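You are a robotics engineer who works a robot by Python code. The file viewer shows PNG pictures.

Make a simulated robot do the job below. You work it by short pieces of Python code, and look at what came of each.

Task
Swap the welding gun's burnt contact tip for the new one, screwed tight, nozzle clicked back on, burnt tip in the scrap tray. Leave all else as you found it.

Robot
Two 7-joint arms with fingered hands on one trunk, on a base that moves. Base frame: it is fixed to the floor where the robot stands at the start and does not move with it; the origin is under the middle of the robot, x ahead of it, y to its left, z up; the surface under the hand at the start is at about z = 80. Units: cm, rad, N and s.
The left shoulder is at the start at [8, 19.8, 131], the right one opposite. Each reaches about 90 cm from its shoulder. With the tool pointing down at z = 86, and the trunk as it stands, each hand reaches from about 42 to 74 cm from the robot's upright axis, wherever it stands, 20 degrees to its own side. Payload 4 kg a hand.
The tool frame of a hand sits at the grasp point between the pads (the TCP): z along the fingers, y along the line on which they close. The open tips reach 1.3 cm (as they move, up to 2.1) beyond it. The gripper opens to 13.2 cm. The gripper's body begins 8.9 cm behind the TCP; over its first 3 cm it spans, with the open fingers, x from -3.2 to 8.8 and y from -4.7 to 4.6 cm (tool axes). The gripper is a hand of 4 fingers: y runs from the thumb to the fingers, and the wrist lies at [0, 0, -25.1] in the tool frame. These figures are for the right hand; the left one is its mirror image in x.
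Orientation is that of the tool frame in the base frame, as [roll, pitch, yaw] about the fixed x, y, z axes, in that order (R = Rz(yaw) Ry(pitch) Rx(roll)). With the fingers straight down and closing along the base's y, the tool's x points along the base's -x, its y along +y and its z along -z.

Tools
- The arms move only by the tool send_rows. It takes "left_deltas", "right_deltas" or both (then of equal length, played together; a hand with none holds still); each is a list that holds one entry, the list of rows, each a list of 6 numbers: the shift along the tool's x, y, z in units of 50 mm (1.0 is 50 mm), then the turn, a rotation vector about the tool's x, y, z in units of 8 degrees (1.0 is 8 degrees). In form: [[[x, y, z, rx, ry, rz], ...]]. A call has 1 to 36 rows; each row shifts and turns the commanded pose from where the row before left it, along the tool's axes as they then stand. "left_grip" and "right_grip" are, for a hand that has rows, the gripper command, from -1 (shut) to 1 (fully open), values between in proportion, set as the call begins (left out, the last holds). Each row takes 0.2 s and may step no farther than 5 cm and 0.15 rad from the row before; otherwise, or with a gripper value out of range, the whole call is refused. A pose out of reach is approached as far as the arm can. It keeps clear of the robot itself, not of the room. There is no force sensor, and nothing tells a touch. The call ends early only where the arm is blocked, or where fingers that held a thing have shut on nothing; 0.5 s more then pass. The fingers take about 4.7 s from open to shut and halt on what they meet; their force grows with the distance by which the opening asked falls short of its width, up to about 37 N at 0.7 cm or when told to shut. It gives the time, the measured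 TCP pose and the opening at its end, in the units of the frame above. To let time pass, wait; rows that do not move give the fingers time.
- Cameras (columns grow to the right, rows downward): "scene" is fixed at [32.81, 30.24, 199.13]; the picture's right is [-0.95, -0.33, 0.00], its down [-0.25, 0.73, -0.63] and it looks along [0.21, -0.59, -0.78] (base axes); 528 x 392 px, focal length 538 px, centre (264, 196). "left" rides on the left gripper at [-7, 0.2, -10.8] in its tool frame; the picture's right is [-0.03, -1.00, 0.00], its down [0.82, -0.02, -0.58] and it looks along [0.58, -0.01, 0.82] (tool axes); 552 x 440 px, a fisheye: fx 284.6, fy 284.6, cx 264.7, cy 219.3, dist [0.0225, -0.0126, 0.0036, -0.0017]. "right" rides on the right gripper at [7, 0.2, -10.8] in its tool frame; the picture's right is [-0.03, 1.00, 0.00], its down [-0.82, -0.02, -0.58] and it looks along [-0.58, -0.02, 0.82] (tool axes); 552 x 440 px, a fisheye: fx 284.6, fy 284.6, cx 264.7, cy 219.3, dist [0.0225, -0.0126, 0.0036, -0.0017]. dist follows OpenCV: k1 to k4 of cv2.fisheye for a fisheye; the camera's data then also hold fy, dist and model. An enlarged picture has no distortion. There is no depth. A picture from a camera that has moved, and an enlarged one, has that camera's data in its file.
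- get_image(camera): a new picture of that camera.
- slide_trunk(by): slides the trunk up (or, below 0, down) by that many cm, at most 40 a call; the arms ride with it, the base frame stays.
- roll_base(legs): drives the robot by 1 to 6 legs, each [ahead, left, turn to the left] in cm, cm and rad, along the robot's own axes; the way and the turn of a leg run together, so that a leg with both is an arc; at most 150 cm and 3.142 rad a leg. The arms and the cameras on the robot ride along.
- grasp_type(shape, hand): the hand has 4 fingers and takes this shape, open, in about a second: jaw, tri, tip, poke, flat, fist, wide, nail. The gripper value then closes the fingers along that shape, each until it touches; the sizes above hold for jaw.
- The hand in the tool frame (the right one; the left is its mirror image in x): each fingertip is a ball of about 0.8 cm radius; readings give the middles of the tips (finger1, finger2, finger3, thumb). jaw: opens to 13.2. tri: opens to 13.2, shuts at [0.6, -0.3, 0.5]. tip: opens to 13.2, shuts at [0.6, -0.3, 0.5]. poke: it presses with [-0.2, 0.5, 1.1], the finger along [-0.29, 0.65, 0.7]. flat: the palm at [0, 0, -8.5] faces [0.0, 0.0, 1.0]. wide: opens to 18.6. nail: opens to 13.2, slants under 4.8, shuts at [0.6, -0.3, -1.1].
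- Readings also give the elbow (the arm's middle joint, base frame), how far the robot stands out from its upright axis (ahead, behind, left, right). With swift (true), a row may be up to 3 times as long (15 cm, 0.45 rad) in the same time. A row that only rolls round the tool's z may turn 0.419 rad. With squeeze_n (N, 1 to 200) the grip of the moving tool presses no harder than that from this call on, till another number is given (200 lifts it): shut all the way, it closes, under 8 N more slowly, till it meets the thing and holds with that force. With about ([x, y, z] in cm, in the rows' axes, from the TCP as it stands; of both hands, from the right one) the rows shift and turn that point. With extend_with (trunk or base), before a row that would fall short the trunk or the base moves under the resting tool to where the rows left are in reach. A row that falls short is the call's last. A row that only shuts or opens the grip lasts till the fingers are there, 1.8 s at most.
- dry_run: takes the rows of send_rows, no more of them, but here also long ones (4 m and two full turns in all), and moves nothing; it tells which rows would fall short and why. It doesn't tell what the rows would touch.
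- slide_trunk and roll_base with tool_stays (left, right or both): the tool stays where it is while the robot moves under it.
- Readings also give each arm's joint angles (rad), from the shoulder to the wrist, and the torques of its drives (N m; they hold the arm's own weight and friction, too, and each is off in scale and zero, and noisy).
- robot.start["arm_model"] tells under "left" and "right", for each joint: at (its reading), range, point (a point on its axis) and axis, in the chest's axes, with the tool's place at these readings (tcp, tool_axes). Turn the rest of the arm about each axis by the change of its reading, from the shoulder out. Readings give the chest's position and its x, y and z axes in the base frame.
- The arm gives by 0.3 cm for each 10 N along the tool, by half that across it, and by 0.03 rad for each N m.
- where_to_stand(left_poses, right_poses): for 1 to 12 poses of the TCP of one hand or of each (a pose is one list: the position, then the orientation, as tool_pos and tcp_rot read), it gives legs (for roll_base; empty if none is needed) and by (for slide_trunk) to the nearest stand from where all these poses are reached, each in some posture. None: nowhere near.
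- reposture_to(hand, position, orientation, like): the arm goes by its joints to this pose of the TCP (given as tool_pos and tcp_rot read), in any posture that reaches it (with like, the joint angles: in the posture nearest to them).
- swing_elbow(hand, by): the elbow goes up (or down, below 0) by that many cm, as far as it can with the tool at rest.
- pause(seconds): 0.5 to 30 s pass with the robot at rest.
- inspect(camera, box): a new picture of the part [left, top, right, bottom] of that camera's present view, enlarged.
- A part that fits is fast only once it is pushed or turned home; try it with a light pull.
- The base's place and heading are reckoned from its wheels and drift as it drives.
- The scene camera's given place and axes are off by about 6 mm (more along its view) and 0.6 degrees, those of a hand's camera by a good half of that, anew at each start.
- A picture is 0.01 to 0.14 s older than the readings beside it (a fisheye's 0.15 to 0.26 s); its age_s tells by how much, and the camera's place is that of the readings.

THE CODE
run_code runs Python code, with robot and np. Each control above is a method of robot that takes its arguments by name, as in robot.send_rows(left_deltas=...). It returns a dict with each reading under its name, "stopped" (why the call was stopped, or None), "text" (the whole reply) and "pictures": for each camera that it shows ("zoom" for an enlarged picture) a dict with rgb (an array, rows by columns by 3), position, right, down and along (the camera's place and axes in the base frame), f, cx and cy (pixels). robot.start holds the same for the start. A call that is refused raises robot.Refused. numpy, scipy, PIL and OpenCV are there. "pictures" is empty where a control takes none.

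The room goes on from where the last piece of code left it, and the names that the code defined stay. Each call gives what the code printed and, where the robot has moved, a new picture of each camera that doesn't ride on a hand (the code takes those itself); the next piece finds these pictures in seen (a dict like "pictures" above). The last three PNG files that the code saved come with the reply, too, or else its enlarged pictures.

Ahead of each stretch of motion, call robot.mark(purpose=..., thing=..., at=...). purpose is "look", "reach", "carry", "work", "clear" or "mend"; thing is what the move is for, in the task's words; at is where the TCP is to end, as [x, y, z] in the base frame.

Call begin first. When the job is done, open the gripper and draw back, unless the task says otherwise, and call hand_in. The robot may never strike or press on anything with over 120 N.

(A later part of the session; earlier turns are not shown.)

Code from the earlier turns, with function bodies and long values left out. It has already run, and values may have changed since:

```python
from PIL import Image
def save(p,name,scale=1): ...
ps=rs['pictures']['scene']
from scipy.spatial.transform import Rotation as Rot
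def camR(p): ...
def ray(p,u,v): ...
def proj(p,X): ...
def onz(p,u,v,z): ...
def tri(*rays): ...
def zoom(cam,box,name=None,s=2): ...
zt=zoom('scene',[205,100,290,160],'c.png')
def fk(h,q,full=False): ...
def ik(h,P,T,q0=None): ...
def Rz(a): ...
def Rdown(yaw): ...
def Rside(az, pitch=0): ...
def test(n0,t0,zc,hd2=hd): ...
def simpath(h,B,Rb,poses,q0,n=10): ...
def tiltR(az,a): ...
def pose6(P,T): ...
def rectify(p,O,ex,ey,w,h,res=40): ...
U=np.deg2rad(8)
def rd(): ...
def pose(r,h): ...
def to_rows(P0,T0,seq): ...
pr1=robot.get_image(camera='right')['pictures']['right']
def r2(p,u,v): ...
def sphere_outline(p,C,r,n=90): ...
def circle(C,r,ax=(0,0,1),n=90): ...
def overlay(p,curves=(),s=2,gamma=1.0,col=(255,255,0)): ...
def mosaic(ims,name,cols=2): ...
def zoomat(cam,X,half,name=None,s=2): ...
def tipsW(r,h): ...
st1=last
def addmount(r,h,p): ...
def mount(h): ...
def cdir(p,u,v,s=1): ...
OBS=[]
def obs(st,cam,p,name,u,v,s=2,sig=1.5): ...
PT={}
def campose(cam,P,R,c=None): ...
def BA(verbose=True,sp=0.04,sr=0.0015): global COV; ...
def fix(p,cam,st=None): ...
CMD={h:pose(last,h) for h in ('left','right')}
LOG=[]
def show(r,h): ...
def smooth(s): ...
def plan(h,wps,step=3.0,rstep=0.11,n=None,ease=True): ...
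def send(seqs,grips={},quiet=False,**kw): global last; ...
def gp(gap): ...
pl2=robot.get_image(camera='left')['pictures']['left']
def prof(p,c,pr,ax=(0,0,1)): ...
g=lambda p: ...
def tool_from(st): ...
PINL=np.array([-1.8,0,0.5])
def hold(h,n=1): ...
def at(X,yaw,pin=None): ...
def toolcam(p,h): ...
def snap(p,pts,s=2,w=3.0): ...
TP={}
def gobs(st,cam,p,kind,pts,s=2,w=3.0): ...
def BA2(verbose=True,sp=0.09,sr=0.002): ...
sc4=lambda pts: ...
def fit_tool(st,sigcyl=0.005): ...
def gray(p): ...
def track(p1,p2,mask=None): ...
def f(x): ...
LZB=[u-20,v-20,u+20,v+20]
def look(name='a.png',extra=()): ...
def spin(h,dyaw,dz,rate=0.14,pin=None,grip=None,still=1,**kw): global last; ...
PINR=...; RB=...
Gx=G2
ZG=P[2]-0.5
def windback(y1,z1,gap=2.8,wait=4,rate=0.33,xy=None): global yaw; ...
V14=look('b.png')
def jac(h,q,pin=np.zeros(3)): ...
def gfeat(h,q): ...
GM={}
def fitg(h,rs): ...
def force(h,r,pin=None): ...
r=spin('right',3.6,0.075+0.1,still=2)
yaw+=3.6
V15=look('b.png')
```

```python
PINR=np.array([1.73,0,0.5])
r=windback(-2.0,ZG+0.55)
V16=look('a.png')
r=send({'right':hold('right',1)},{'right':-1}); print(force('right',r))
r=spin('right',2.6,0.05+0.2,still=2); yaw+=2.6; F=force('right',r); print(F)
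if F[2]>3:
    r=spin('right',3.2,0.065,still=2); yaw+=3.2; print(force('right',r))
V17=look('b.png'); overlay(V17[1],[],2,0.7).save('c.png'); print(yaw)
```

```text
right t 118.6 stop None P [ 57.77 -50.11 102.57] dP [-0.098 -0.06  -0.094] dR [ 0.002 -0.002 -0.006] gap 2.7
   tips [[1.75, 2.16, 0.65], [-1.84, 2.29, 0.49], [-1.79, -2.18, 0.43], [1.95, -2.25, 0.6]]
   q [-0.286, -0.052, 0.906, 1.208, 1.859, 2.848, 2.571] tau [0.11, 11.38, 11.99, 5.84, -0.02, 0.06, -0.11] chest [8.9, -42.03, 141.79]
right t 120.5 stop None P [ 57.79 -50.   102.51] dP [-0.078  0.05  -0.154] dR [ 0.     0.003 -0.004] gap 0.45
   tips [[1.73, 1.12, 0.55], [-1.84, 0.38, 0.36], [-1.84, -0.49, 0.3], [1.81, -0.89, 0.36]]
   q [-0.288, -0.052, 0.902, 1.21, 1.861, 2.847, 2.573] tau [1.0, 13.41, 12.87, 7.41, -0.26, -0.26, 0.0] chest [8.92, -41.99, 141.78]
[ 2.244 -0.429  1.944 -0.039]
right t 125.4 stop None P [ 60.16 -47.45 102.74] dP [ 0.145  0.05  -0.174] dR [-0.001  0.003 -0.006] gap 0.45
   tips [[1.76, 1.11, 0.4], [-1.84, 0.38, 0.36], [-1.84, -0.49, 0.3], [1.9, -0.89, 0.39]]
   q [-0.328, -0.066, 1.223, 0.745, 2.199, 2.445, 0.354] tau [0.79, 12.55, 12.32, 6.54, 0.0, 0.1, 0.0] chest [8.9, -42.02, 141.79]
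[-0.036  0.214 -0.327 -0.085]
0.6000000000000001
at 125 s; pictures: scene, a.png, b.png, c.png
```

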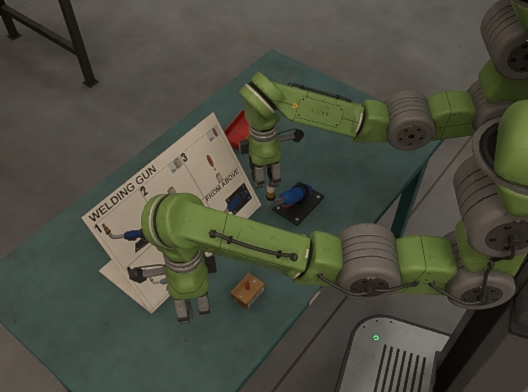

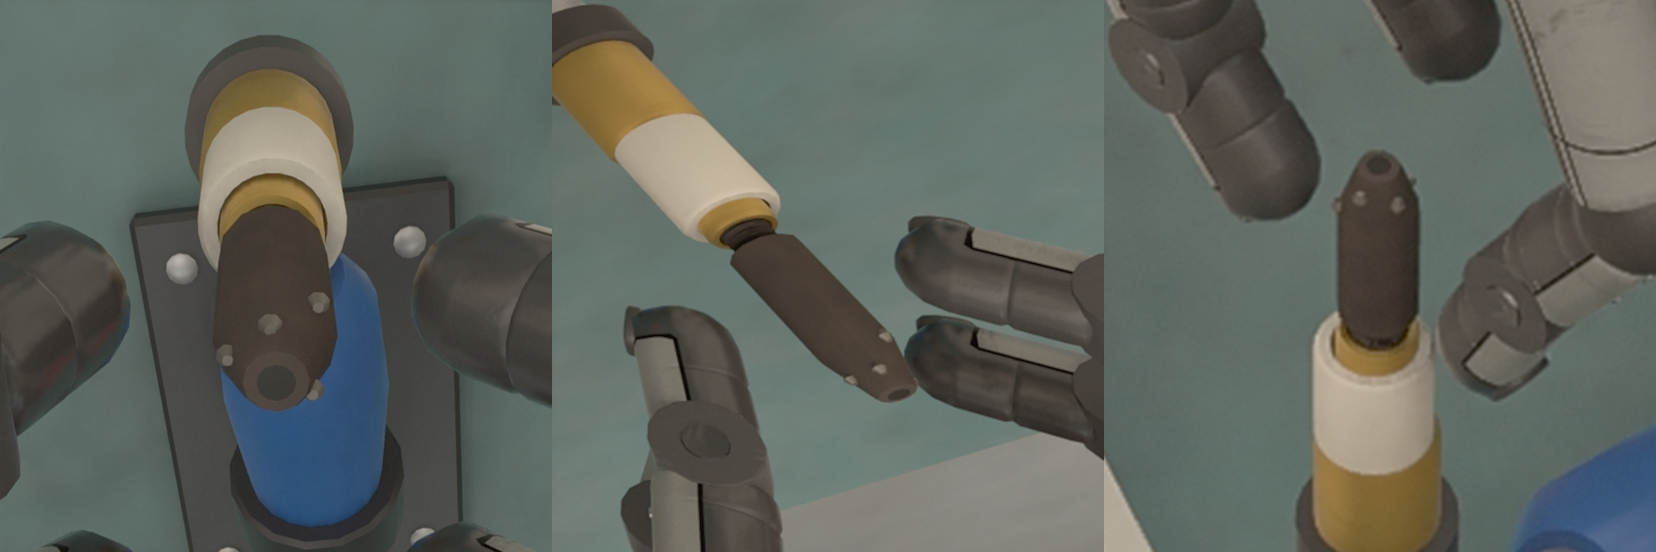

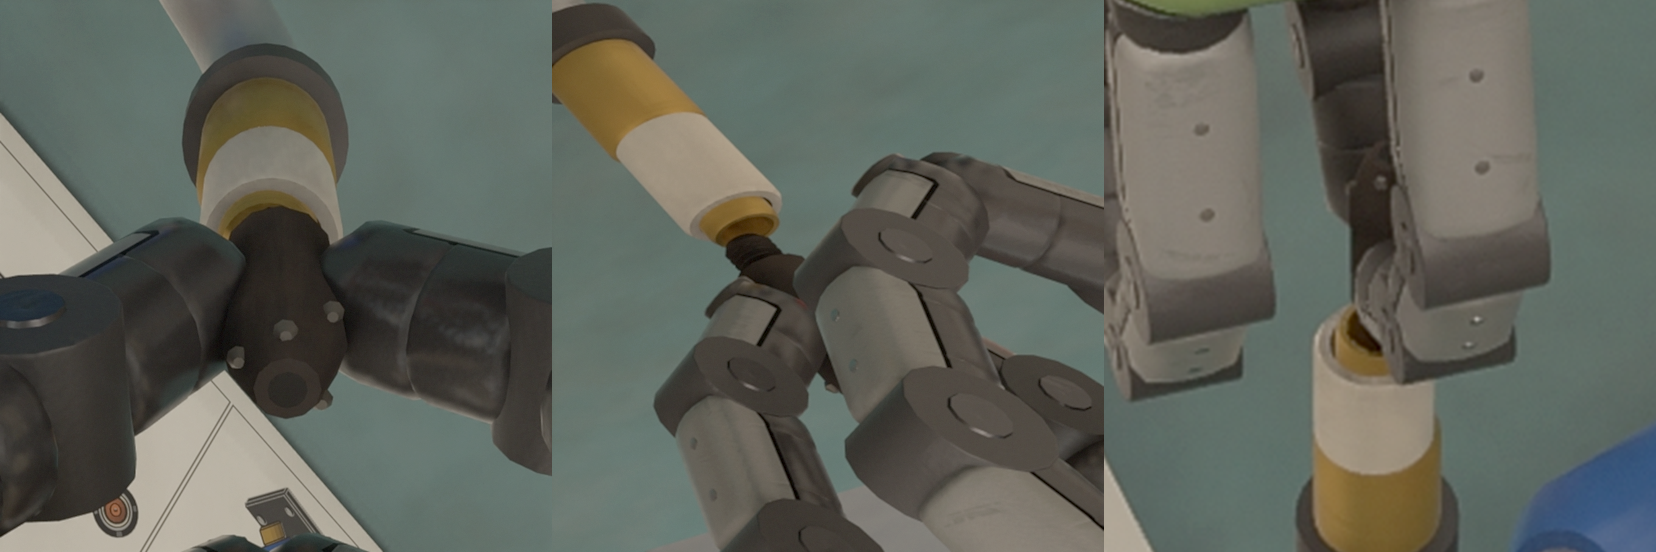

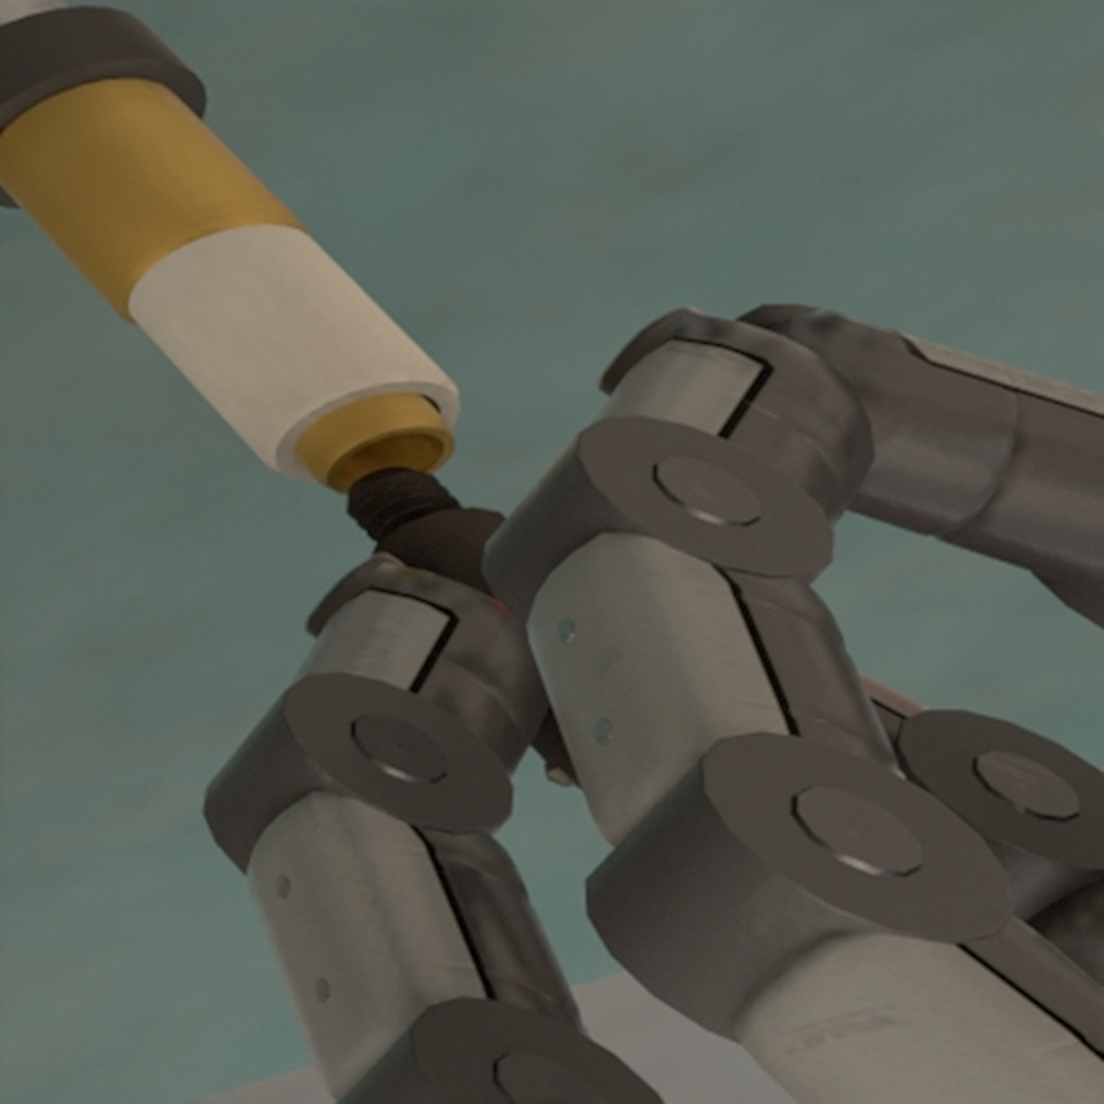

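```python
fs=fix(zt,'scene'); fr=fix(pr1,'right','R1'); fl=fix(pl2,'left','L2')
cs=[tri(r2(fs,470,133),r2(fr,579,563)),tri(r2(fs,810,258),r2(fr,599,479),r2(fl,1000,337)),tri(r2(fs,538,613),r2(fr,750,497),r2(fl,923,215)),tri(r2(fr,715,572),r2(fl,1015,143))]
for c in cs: print(c)
TC=np.mean([c[0] for c in cs],0); print(TC)
fps=fix(ps,'scene'); print('sign',[onz(fps,q[0]/2,q[1]/2,80) for q in [(522,411),(303,627),(198,543)]],[onz(fps,427/2,225/2,z) for z in (100,105,110)])
Tt=tiltR(-0.3,0.42)@Rdown(-0.17); Xt=np.r_[TC[:2]+[-1.0,0.2],82.8]
P,T=CMD['right']
wps=[(P+[0,0,3],T),([60,-66,104.5],Rdown(0.2)),(Xt-Tt@PINR+[-3,1,9],tiltR(-0.3,0.35)@Rdown(-0.17)),(Xt-Tt@PINR,Tt)]
seq=plan('right',wps,step=2.2); print(len(seq))
print(robot.dry_run(right_deltas=[to_rows(*CMD['right'],seq)])['text'])
print(np.array([s[0] for s in seq]))
```

```text
(array([ 81.544, -89.086,  82.751]), [0.018, 0.018])
(array([ 71.958, -87.646,  82.286]), [0.206, 0.305, 0.223])
(array([ 74.107, -73.332,  82.279]), [0.594, 0.313, 0.839])
(array([ 84.016, -75.198,  82.73 ]), [0.012, 0.012])
[ 77.906 -81.316  82.511]
sign [array([ 64.083, -56.379,  80.   ]), array([ 78.221, -16.882,  80.   ]), array([ 96.144, -23.121,  80.   ])] [array([ 81.217, -67.561, 100.   ]), array([ 78.735, -62.595, 105.   ]), array([ 76.252, -57.629, 110.   ])]
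25
right hand would fall short: row 24, 25 (row 24: joint 5 at its end (1 is at the shoulder); short by 0.5 cm and 0.0 rad; another posture of the arm reaches the last pose; with extend_with the robot looks for a place from which the rows are in reach)
right fingertips at the last pose, as now bent (base frame): [[76.9, -80.1, 82.5], [80.0, -81.3, 84.1], [79.8, -82.2, 84.1], [76.5, -82.1, 82.6]]
[[ 60.015 -47.5   103.988]
 [ 60.015 -47.5   105.41 ]
 [ 60.015 -47.53  105.912]
 [ 60.015 -48.084 105.886]
 [ 60.013 -49.444 105.819]
 [ 60.011 -51.654 105.701]
 [ 60.008 -54.614 105.527]
 [ 60.005 -58.073 105.296]
 [ 60.002 -61.635 105.01 ]
 [ 60.    -64.791 104.676]
 [ 60.138 -67.147 104.259]
 [ 61.124 -69.428 103.521]
 [ 62.869 -71.694 102.464]
 [ 65.116 -73.848 101.143]
 [ 67.597 -75.798  99.625]
 [ 70.054 -77.464  97.979]
 [ 72.259 -78.788  96.277]
 [ 74.036 -79.736  94.584]
 [ 75.271 -80.303  92.961]
 [ 76.129 -80.656  91.257]
 [ 76.825 -80.936  89.433]
 [ 77.371 -81.13   87.675]
 [ 77.785 -81.243  86.118]
 [ 78.08  -81.293  84.858]
 [ 78.274 -81.304  83.956]]
at 125 s; pictures: scene
```

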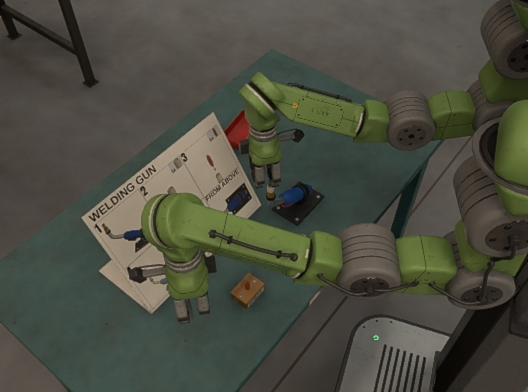

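```python
Tt=tiltR(0.1,0.38)@Rdown(-0.1); Xt=np.r_[TC[:2]+[-1.3,0.2],82.8]
wps=[(P+[0,0,2.5],T),([60,-66,104],Rdown(0.25)),(Xt-Tt@PINR+[-3,1,9],tiltR(0.1,0.3)@Rdown(-0.1)),(Xt-Tt@PINR,Tt)]
seq=plan('right',wps,step=2.4); seq+=[seq[-1]]
d=robot.dry_run(right_deltas=[to_rows(*CMD['right'],seq)]); print(d['text'])
if d['text'].startswith('every'):
    robot.mark(purpose='carry',thing='burnt contact tip',at=list(map(float,seq[-1][0])))
    r=send({'right':seq}); print(force('right',r))
    pr20=robot.get_image(camera='right')['pictures']['right']; save(pr20,'a.png',2); addmount(r,'right',pr20)
    zoom('scene',[205,100,290,160],'b.png')
    LE=zoom('left',LZB); SE=zoom('scene',[227,153,315,218]); mosaic([overlay(LE,[],1.4,0.7),overlay(SE,[],2,0.7)],'c.png')
```

```text
right hand would fall short: row 19, 20, 21, 22, 23 (row 19: joint 5 at its end (1 is at the shoulder); short by 0.7 cm and 0.0 rad; the last pose is in reach with the trunk moved by -15.0 cm; with extend_with the robot looks for a place from which the rows are in reach)
right fingertips at the last pose, as now bent (base frame): [[76.5, -80.1, 82.7], [79.8, -81.2, 84.0], [79.7, -82.1, 84.0], [76.3, -82.1, 82.5]]
at 125 s; pictures: scene
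```

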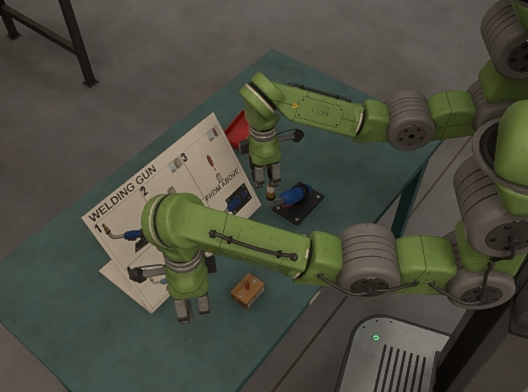

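```python
Tt=tiltR(-0.65,0.42)@Rdown(-0.2); Xt=np.r_[TC[:2]+[-1.3,0.2],82.8]
wps=[(P+[0,0,2.5],T),([60,-66,104],Rdown(0.2)),(Xt-Tt@PINR+[-3,1,9],tiltR(-0.65,0.3)@Rdown(-0.2)),(Xt-Tt@PINR,Tt)]
seq=plan('right',wps,step=2.4); seq+=[seq[-1]]
d=robot.dry_run(right_deltas=[to_rows(*CMD['right'],seq)]); print(d['text'])
if d['text'].startswith('every'):
    robot.mark(purpose='carry',thing='burnt contact tip',at=list(map(float,seq[-1][0])))
    r=send({'right':seq}); print(force('right',r))
    pr20=robot.get_image(camera='right')['pictures']['right']; save(pr20,'a.png',2); addmount(r,'right',pr20)
    zoom('scene',[205,100,290,160],'b.png')
    LE=zoom('left',LZB); SE=zoom('scene',[227,153,315,218]); mosaic([overlay(LE,[],1.4,0.7),overlay(SE,[],2,0.7)],'c.png')
```

```text
right hand would fall short: row 23 (row 23: the arm is stretched; short by 0.6 cm and 0.0 rad; the last pose is in reach with the trunk moved by -15.0 cm; with extend_with the robot looks for a place from which the rows are in reach)
right fingertips at the last pose, as now bent (base frame): [[76.7, -80.1, 82.4], [79.8, -81.3, 83.9], [79.6, -82.1, 84.1], [76.1, -82.0, 82.7]]
at 125 s; pictures: scene
```

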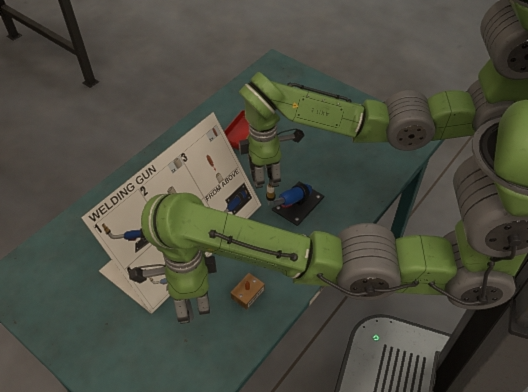

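```python
for az,a in [(-0.6,0.52),(-0.7,0.58),(-0.55,0.47),(-0.75,0.65)]:
    Tt=tiltR(az,a)@Rdown(-0.2); Xt=np.r_[TC[:2]+[-1.5,0.8],82.8]
    wps=[(P+[0,0,2.5],T),([60,-66,104],Rdown(0.2)),(Xt-Tt@PINR+[-3,1,9],tiltR(az,a*0.75)@Rdown(-0.2)),(Xt-Tt@PINR,Tt)]
    seq=plan('right',wps,step=2.4); seq+=[seq[-1]]
    d=robot.dry_run(right_deltas=[to_rows(*CMD['right'],seq)]); print(az,a,d['text'])
    if d['text'].startswith('every'): break
if d['text'].startswith('every'):
    robot.mark(purpose='carry',thing='burnt contact tip',at=list(map(float,seq[-1][0])))
    r=send({'right':seq}); print(force('right',r))
    pr20=robot.get_image(camera='right')['pictures']['right']; save(pr20,'a.png',2); addmount(r,'right',pr20)
    zoom('scene',[205,100,290,160],'b.png')
    LE=zoom('left',LZB); SE=zoom('scene',[227,153,315,218]); mosaic([overlay(LE,[],1.4,0.7),overlay(SE,[],2,0.7)],'c.png')
```

```text
-0.6 0.52 every row is in reach
right fingertips at the last pose, as now bent (base frame): [[76.5, -79.5, 82.4], [79.4, -80.6, 84.2], [79.2, -81.5, 84.4], [75.9, -81.4, 82.7]]
right t 131.5 stop None P [ 77.69 -80.61  83.84] dP [-0.033 -0.01  -0.186] dR [ 0.001  0.004 -0.005] gap 0.44
   tips [[1.76, 1.11, 0.4], [-1.84, 0.38, 0.36], [-1.84, -0.49, 0.3], [1.9, -0.89, 0.39]]
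   q [0.216, 0.611, 0.141, 0.543, 2.635, 0.962, 1.421] tau [0.11, 17.47, 10.91, 6.41, -0.24, -0.42, -0.02] chest [9.04, -42.08, 141.2]
[-50.519  27.755  24.31   -0.634]
at 131 s; pictures: scene, a.png, b.png
```

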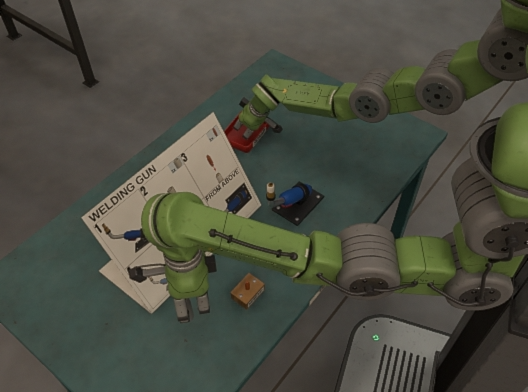

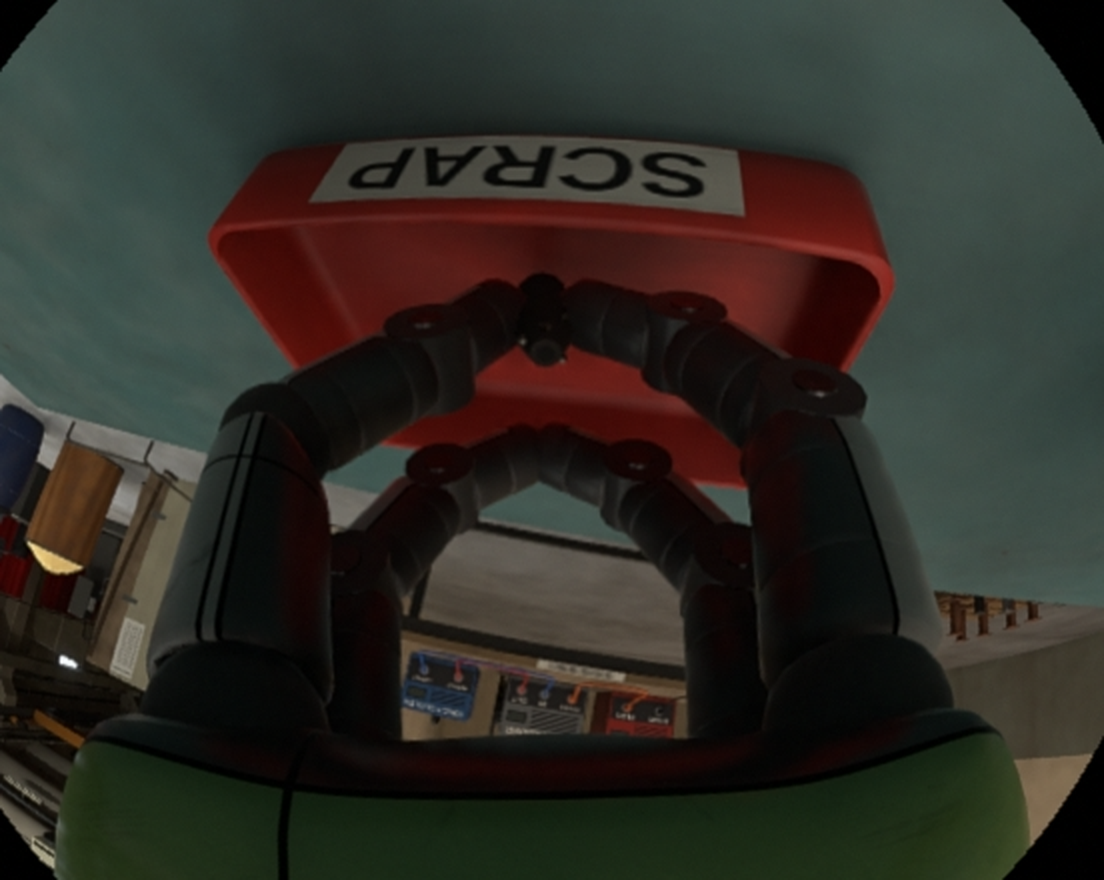

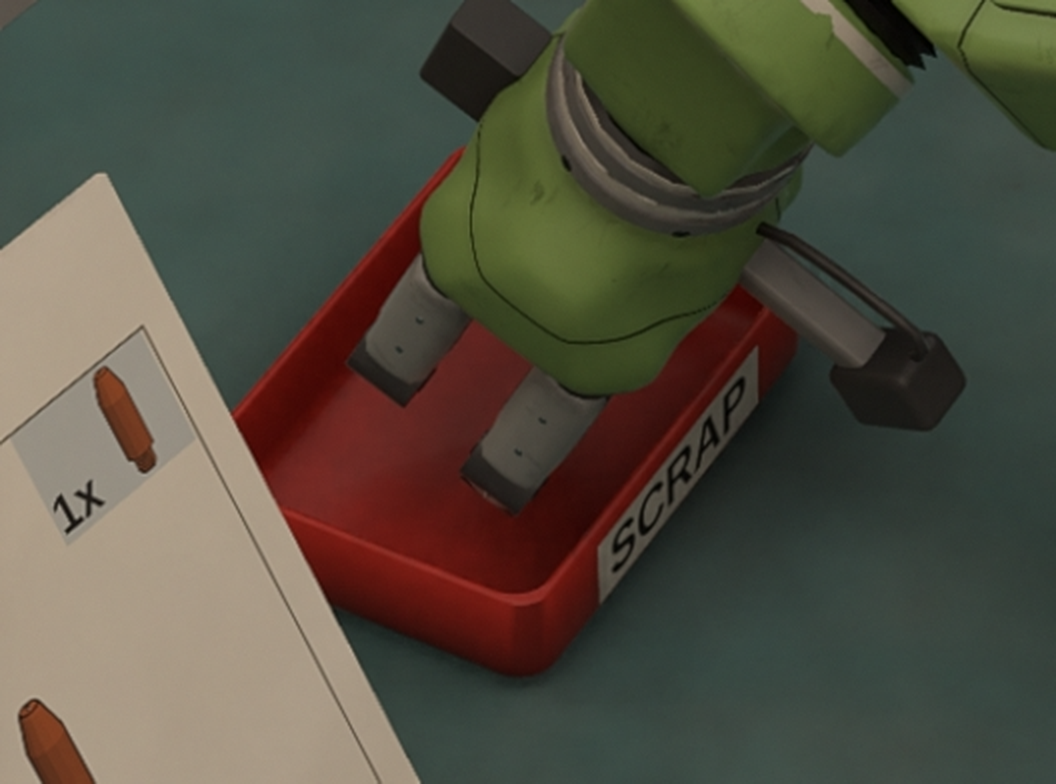

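```python
robot.mark(purpose='clear',thing='burnt contact tip',at=list(map(float,CMD['right'][0])))
r=send({'right':hold('right',1)},{'right':gp(2.8)})
zoom('right',[170,80,380,260],'c.png',1)
NX=PT['new']*[1,1,0]; zn_=PT['new'][2]; YP=2.6
P,T=CMD['right']
wps=[(P+[-4,1.5,10],tiltR(-0.6,0.35)@Rdown(0.1)),([62,-66,104],Rdown(0.85)),([57,-48,106],Rdown(1.55)),([56.5,-32,100],Rdown(2.25)),at(NX+[0,0,zn_+2.5],YP)]
seq=plan('right',wps,step=2.8,n=31); seq+=[seq[-1]]*2
d=robot.dry_run(right_deltas=[to_rows(*CMD['right'],seq)]); print(d['text']); rows=np.array(to_rows(*CMD['right'],seq)); print(np.linalg.norm(rows[:,:3],axis=1).max()*5,np.linalg.norm(rows[:,3:],axis=1).max()*U)
if d['text'].startswith('every'):
    robot.mark(purpose='reach',thing='new contact tip',at=list(map(float,at(NX+[0,0,zn_-1.5],YP)[0])))
    r=send({'right':seq})
    R21=zoomat('right',NX+[0,0,84],65); addmount(r,'right',R21); f=fix(R21,'right'); overlay(f,[PT[k] for k in PT],2,0.8).save('a.png')
    zoom('scene',[205,100,290,160],'b.png',1)
```

```text
right t 133.0 stop None P [ 77.73 -80.76  83.85] dP [ 0.007 -0.16  -0.176] dR [ 0.004  0.003 -0.005] gap 2.85
   tips [[1.79, 2.17, 0.51], [-1.8, 2.27, 0.44], [-1.79, -2.1, 0.53], [1.75, -2.19, 0.58]]
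   q [0.216, 0.607, 0.143, 0.546, 2.635, 0.963, 1.419] tau [0.65, 17.16, 11.37, 6.11, -0.21, -0.39, -0.08] chest [9.04, -42.08, 141.2]
every row is in reach
right fingertips at the last pose, as now bent (base frame): [[57.0, -31.2, 88.3], [53.9, -29.4, 88.4], [56.1, -25.7, 88.4], [59.3, -27.5, 88.4]]
3.678529218930499 0.1329006239415001
right t 140.8 stop None P [ 56.64 -28.16  88.76] dP [ 0.124  0.199 -0.25 ] dR [-0.002  0.004 -0.003] gap 2.85
   tips [[1.79, 2.17, 0.51], [-1.8, 2.27, 0.44], [-1.83, -2.26, 0.45], [1.75, -2.19, 0.58]]
   q [-0.707, 0.349, 0.71, 0.431, 2.58, 1.799, -0.892] tau [0.24, 15.65, 13.16, 6.46, 0.02, 0.02, 0.02] chest [9.08, -42.0, 140.93]
at 141 s; pictures: scene, c.png, a.png, b.png
```

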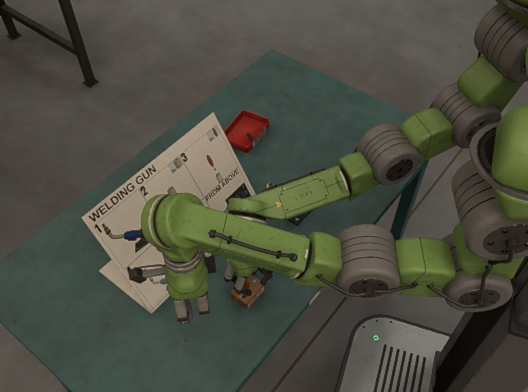

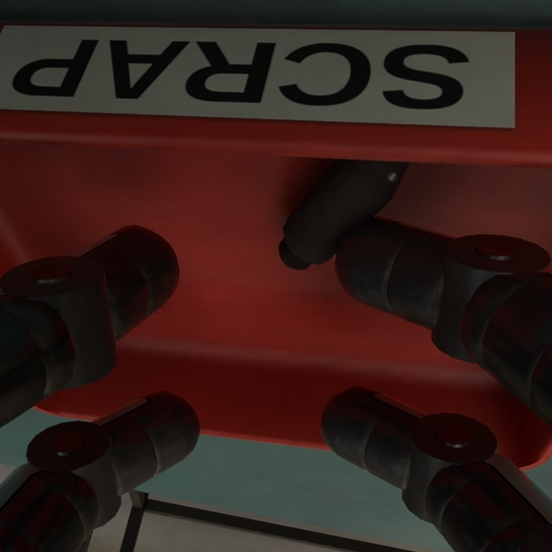

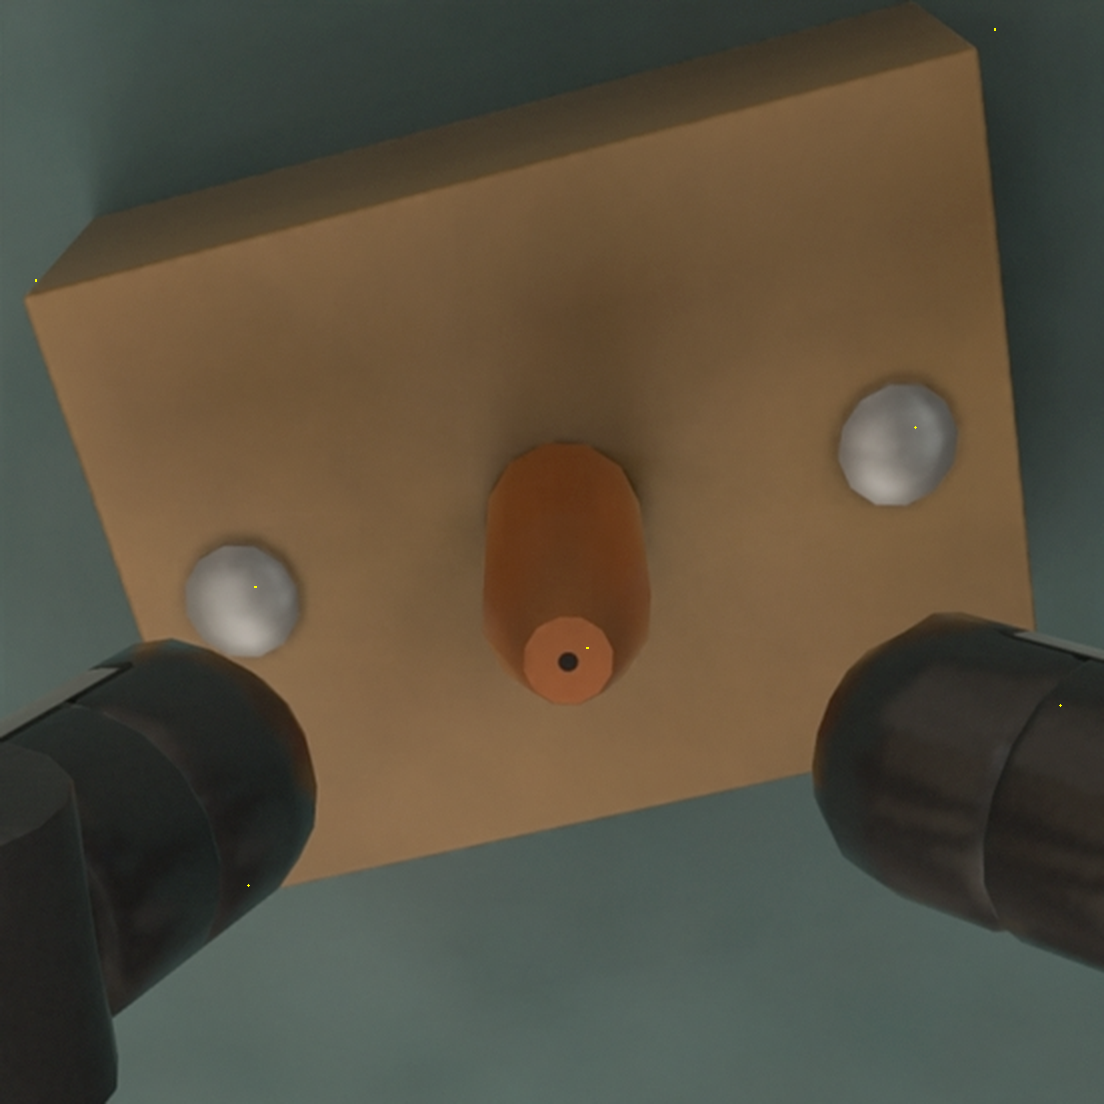

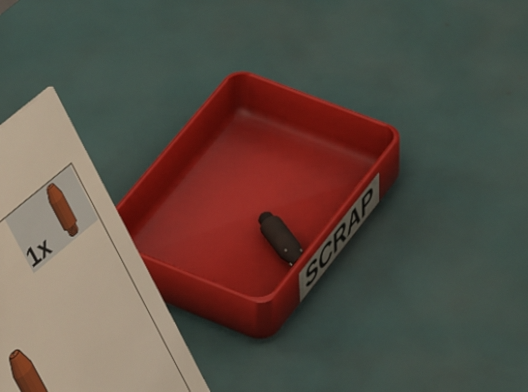

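```python
for nm,a in [('new',(568,662)),('b1',(243,601)),('b2',(898,444)),('k1',(24,297)),('k2',(977,47))]: obs('R21','right',R21,nm,*a,sig=2)
TP['R21']=np.array(r['right_tool_pos'])
BA2()
P,T=tool_from('R21'); print(P,CMD['right'][0],'tip in tool',T.T@(PT['new']-P), Rot.from_matrix(T@CMD['right'][1].T).as_rotvec())
NX=PT['new']*[1,1,0]; zn_=PT['new'][2]
CMD['right']=(P,CMD['right'][1]); PINR=np.array([1.76,0,0.5])
seq=plan('right',[at(NX+[0,0,zn_-1.45],YP)],n=6)
r=send({'right':seq+[seq[-1]]*2},{'right':gp(2.2)})
R22=zoom('right',RB); addmount(r,'right',R22); overlay(R22,[],2,0.8).save('a.png')
S22=zoomat('scene',NX+[0,0,85],42); L22=zoomat('left',NX+[0,0,85],30); mosaic([overlay(S22,[],2,0.7),overlay(L22,[],1.4,0.7)],'b.png')
R22w=zoom('right',[170,50,370,200]); overlay(R22w,[],2,0.8).save('c.png')
```

```text
cost 1664.5418851117538 rad 0.8081934284964768 {'gx': 58.587, 'gy': -48.456, 'zh': 100.187, 'zc': 95.951, 'rt': 0.589, 'rb': 0.923, 'rc': 1.201, 'zcb': 95.164}
left [-0.06  -0.303 -0.419] [-0.311 -0.732 -5.842]
right [-0.17   0.313  0.007] [-4.245 -1.389 -1.132]
scene [0.445 0.584 0.469] [-1.61  -5.859  6.122]
burnt [ 58.579 -48.455 103.193]
new [ 57.992 -29.224  85.982]
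k1 [ 56.854 -25.117  82.872]
sa [ 49.77  -63.986  80.766]
bad [('S', 'k1', 2.5), ('R21', 'b1', 2.8), ('R21', 'b2', 2.9), ('R21', 'k1', 274.2), ('R21', 'k2', 279.2)]
('L7', ('sph', 'R8', (-1.8, 1.9, 0.5)), array([-0.011,  0.018,  0.041,  0.056, -0.045]))
('L7', ('sph', 'R8', (1.8, -1.9, 0.5)), array([-0.056, -0.05 , -0.047]))
('L7', ('sph', 'R9', (1.8, 1.9, 0.5)), array([ 0.006, -0.017, -0.031, -0.046,  0.024]))
('L7', ('sph', 'R10', (1.8, -1.9, 0.5)), array([ 0.026,  0.016,  0.005, -0.023, -0.042]))
[ 56.64  -28.343  88.849] [ 56.516 -28.359  89.01 ] tip in tool [1.628 0.039 2.858] [-0.002  0.007 -0.002]
right t 142.9 stop None P [ 56.35 -28.38  85.  ] dP [-0.134 -0.063 -0.032] dR [-0.002  0.004 -0.003] gap 2.23
   tips [[1.81, 1.86, 0.45], [-1.78, 1.83, 0.48], [-1.75, -1.91, 0.5], [1.77, -1.83, 0.42]]
   q [-0.707, 0.407, 0.572, 0.417, 2.635, 1.672, -0.834] tau [-0.05, 15.57, 12.29, 6.13, 0.0, -0.03, -0.04] chest [9.07, -42.01, 140.93]
at 143 s; pictures: scene, a.png, c.png
```

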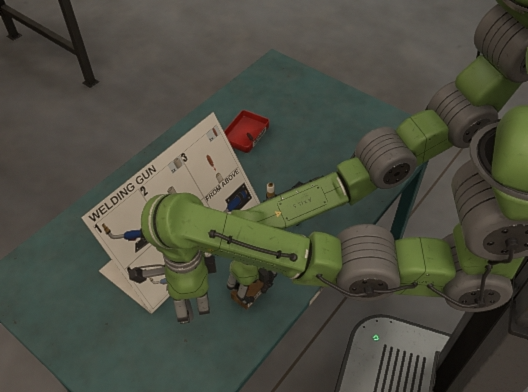

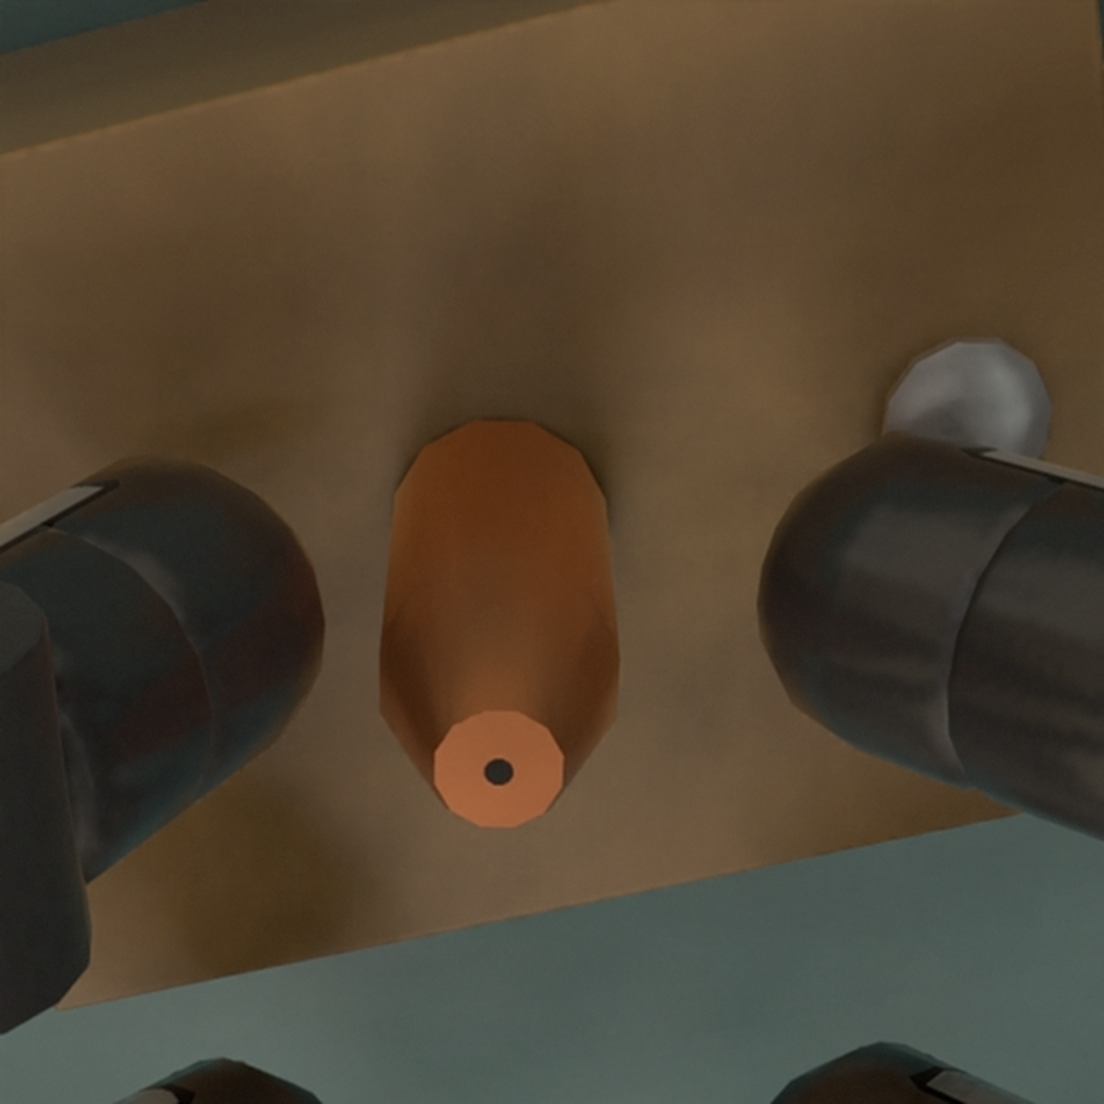

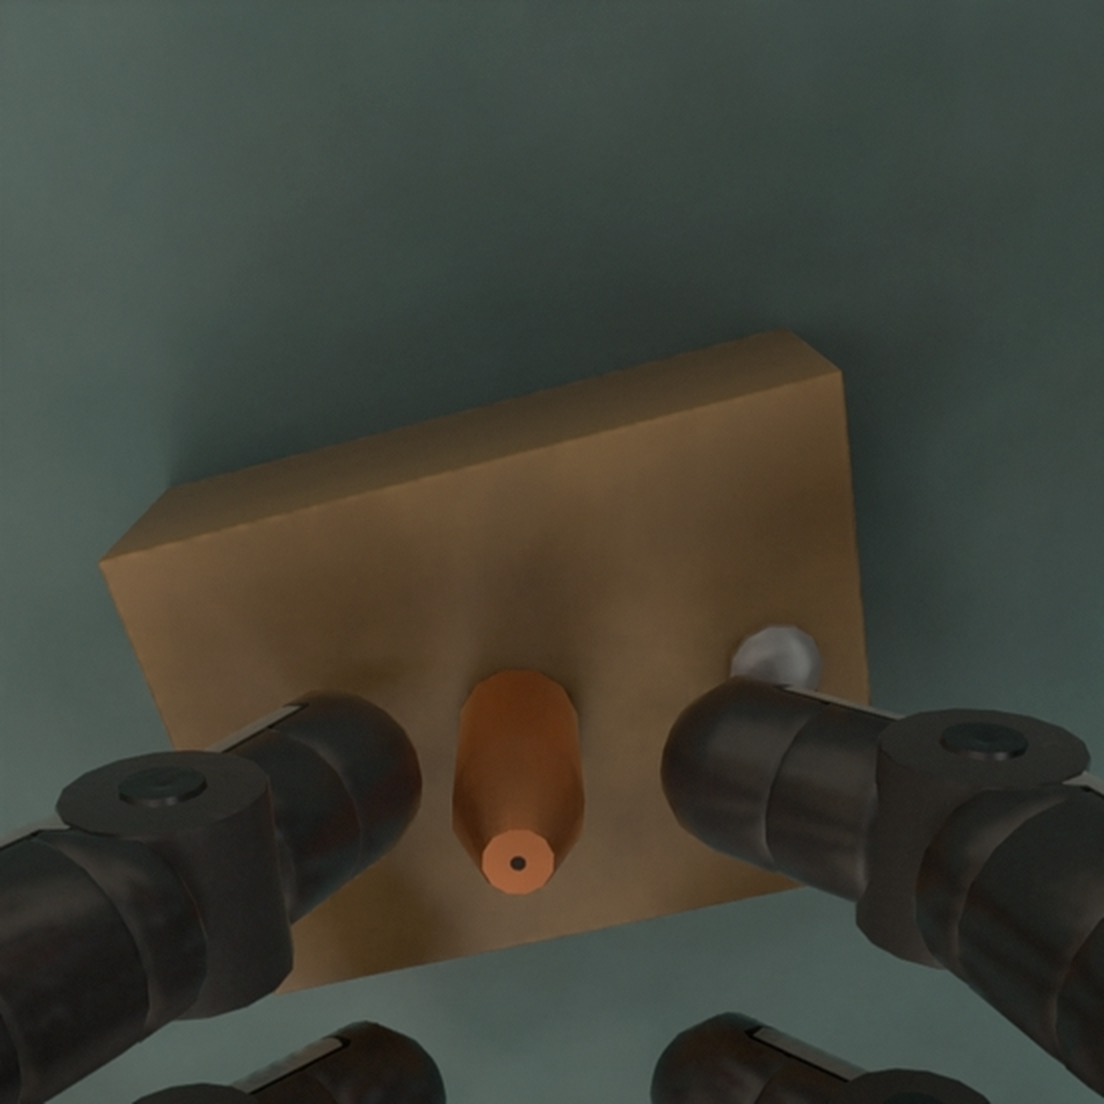

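```python
OBS[:]=[o for o in OBS if not(o[0]=='R21' and o[1] in('k1','k2'))]
obs('R21','right',R21,'k4',24,297,sig=2); obs('R21','right',R21,'k3',977,47,sig=2)
obs('R22','right',R22,'new',498.5,772); obs('R22','right',R22w,'k4',99,562,sig=2); obs('R22','right',R22w,'k3',842,371,sig=2); TP['R22']=np.array(r['right_tool_pos'])
BA2()
for s in ('R21','R22'):
    P,T=tool_from(s); print(P,CMD['right'][0],'tip in tool',T.T@(PT['new']-P), Rot.from_matrix(T@CMD['right'][1].T).as_rotvec())
P,T=tool_from('R10'); print('R10',T.T@(PT['burnt']-P))
Image.open('b.png').save('d.png')
```

```text
cost 40.40190201685657 rad 0.8081275613566 {'gx': 58.583, 'gy': -48.454, 'zh': 100.193, 'zc': 95.957, 'rt': 0.589, 'rb': 0.923, 'rc': 1.202, 'zcb': 95.171}
left [-0.042 -0.308 -0.431] [-0.851 -1.547 -6.874]
right [-0.162  0.336  0.024] [-2.974 -2.462 -0.762]
scene [0.453 0.554 0.507] [-1.84  -5.883  5.734]
burnt [ 58.577 -48.455 103.199]
new [ 57.99  -29.192  86.013]
k1 [ 56.792 -25.109  82.964]
sa [ 49.76  -63.943  80.804]
bad []
('L7', ('sph', 'R8', (-1.8, 1.9, 0.5)), array([-0.012,  0.016,  0.039,  0.053, -0.044]))
('L7', ('sph', 'R8', (1.8, -1.9, 0.5)), array([-0.058, -0.05 , -0.047]))
('L7', ('sph', 'R9', (1.8, 1.9, 0.5)), array([ 0.008, -0.017, -0.032, -0.048,  0.027]))
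[ 56.621 -28.289  88.761] [ 56.484 -28.317  85.032] tip in tool [1.647 0.053 2.743] [-0.001  0.005 -0.004]
[ 56.427 -28.471  84.99 ] [ 56.484 -28.317  85.032] tip in tool [ 1.709 -0.193 -1.025] [-0.001  0.002 -0.004]
R10 [ 1.839  0.045 -1.104]
at 143 s; pictures: none, as the robot has not moved
```

```python
P,T=tool_from('R22'); Tc=CMD['right'][1]; CMD['right']=(P,Tc)
r=send({'right':[(P+Tc@[-0.04,-0.21,0],Tc)]*3},{'right':gp(1.7)})
R23=zoom('right',RB); overlay(R23,[],2,0.8).save('a.png')
```

```text
right t 144.0 stop None P [ 56.55 -28.22  85.09] dP [0.049 0.05  0.1  ] dR [-0.002  0.004 -0.003] gap 1.76
   tips [[1.81, 1.72, 0.46], [-1.82, 1.58, 0.47], [-1.78, -1.59, 0.54], [1.86, -1.68, 0.53]]
   q [-0.709, 0.419, 0.562, 0.412, 2.637, 1.669, -0.831] tau [0.24, 16.06, 12.05, 5.94, -0.04, 0.08, -0.04] chest [9.07, -42.01, 140.93]
at 144 s; pictures: scene, a.png
```

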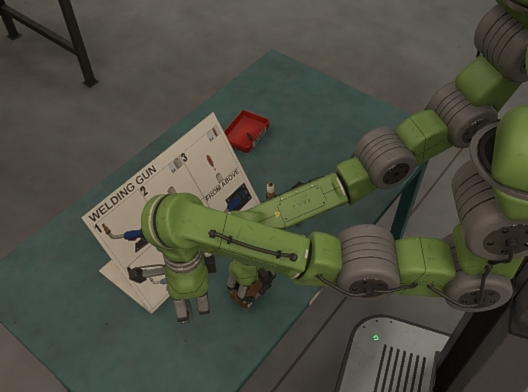

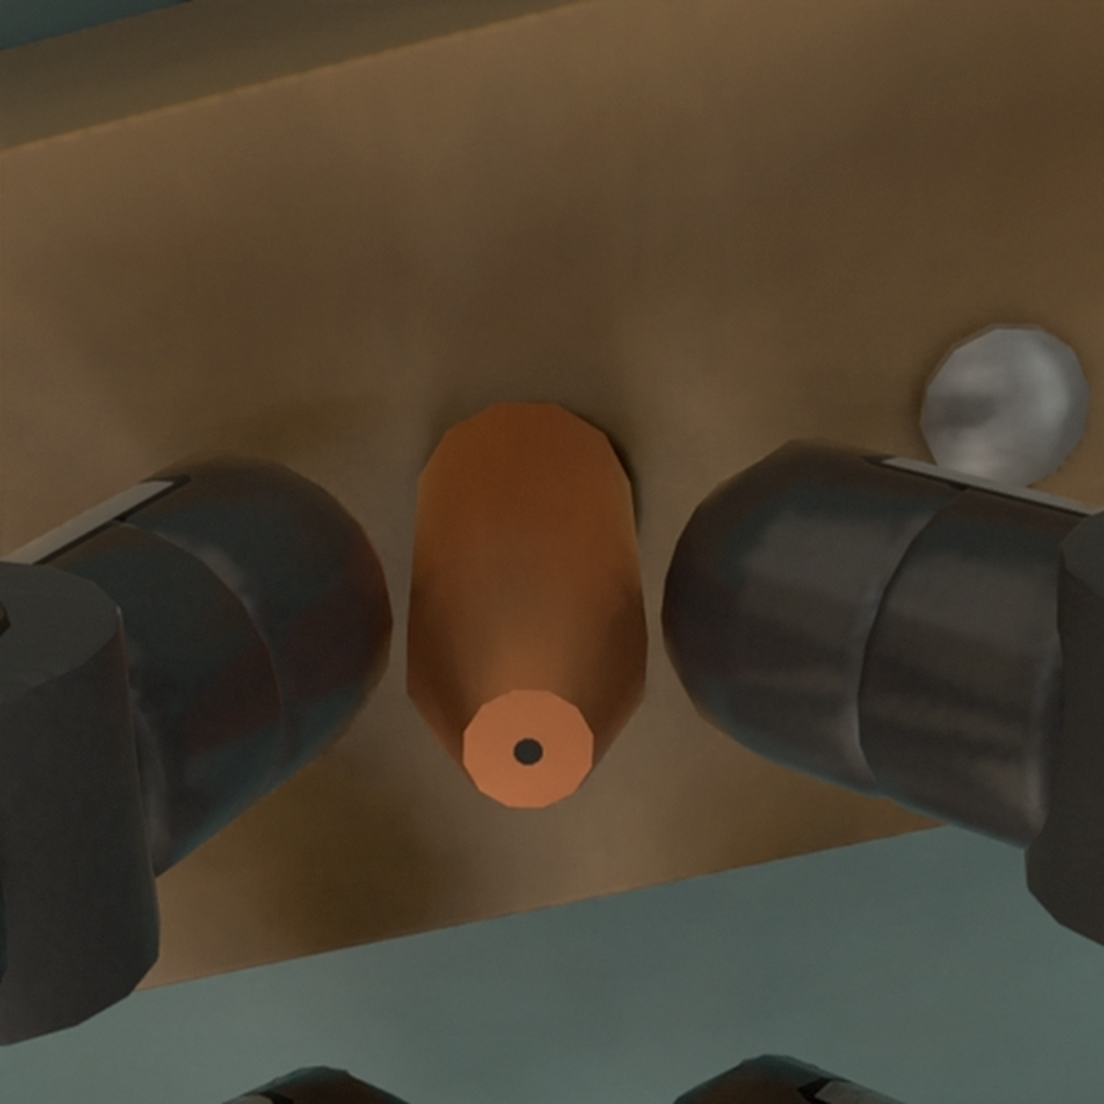

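```python
r=send({'right':hold('right',1)},{'right':-1})
R24=zoom('right',RB)
robot.mark(purpose='carry',thing='new contact tip',at=list(map(float,at(Gx+[0,0,102.3],3.8)[0])))
P,T=CMD['right']
r=send({'right':plan('right',[(P+[0,0,2.5],T)],n=5)})
R25=zoom('right',RB); mosaic([overlay(R24,[],1.4,0.8),overlay(R25,[],1.4,0.8)],'a.png')
S25=zoomat('scene',NX+[0,0,85],42); L25=zoomat('left',NX+[0,0,85],30); mosaic([overlay(S25,[],2,0.7),overlay(L25,[],1.4,0.7)],'b.png')
```

```text
right t 145.5 stop None P [ 56.55 -28.22  85.08] dP [0.049 0.05  0.09 ] dR [-0.002  0.004 -0.003] gap 0.49
   tips [[1.71, 1.18, 0.49], [-1.77, 0.4, 0.41], [-1.76, -0.54, 0.31], [1.83, -0.92, 0.39]]
   q [-0.709, 0.419, 0.562, 0.412, 2.639, 1.669, -0.831] tau [0.3, 15.91, 11.86, 6.58, -0.04, 0.02, -0.02] chest [9.07, -42.0, 140.93]
right t 147.0 stop None P [ 56.51 -28.23  87.47] dP [ 0.009  0.04  -0.02 ] dR [-0.     0.003 -0.003] gap 0.49
   tips [[1.71, 1.18, 0.49], [-1.77, 0.4, 0.41], [-1.76, -0.54, 0.31], [1.83, -0.92, 0.39]]
   q [-0.709, 0.363, 0.661, 0.438, 2.597, 1.761, -0.871] tau [-0.52, 15.61, 12.56, 6.15, 0.03, -0.05, -0.05] chest [9.06, -42.02, 140.93]
at 147 s; pictures: scene, a.png
```

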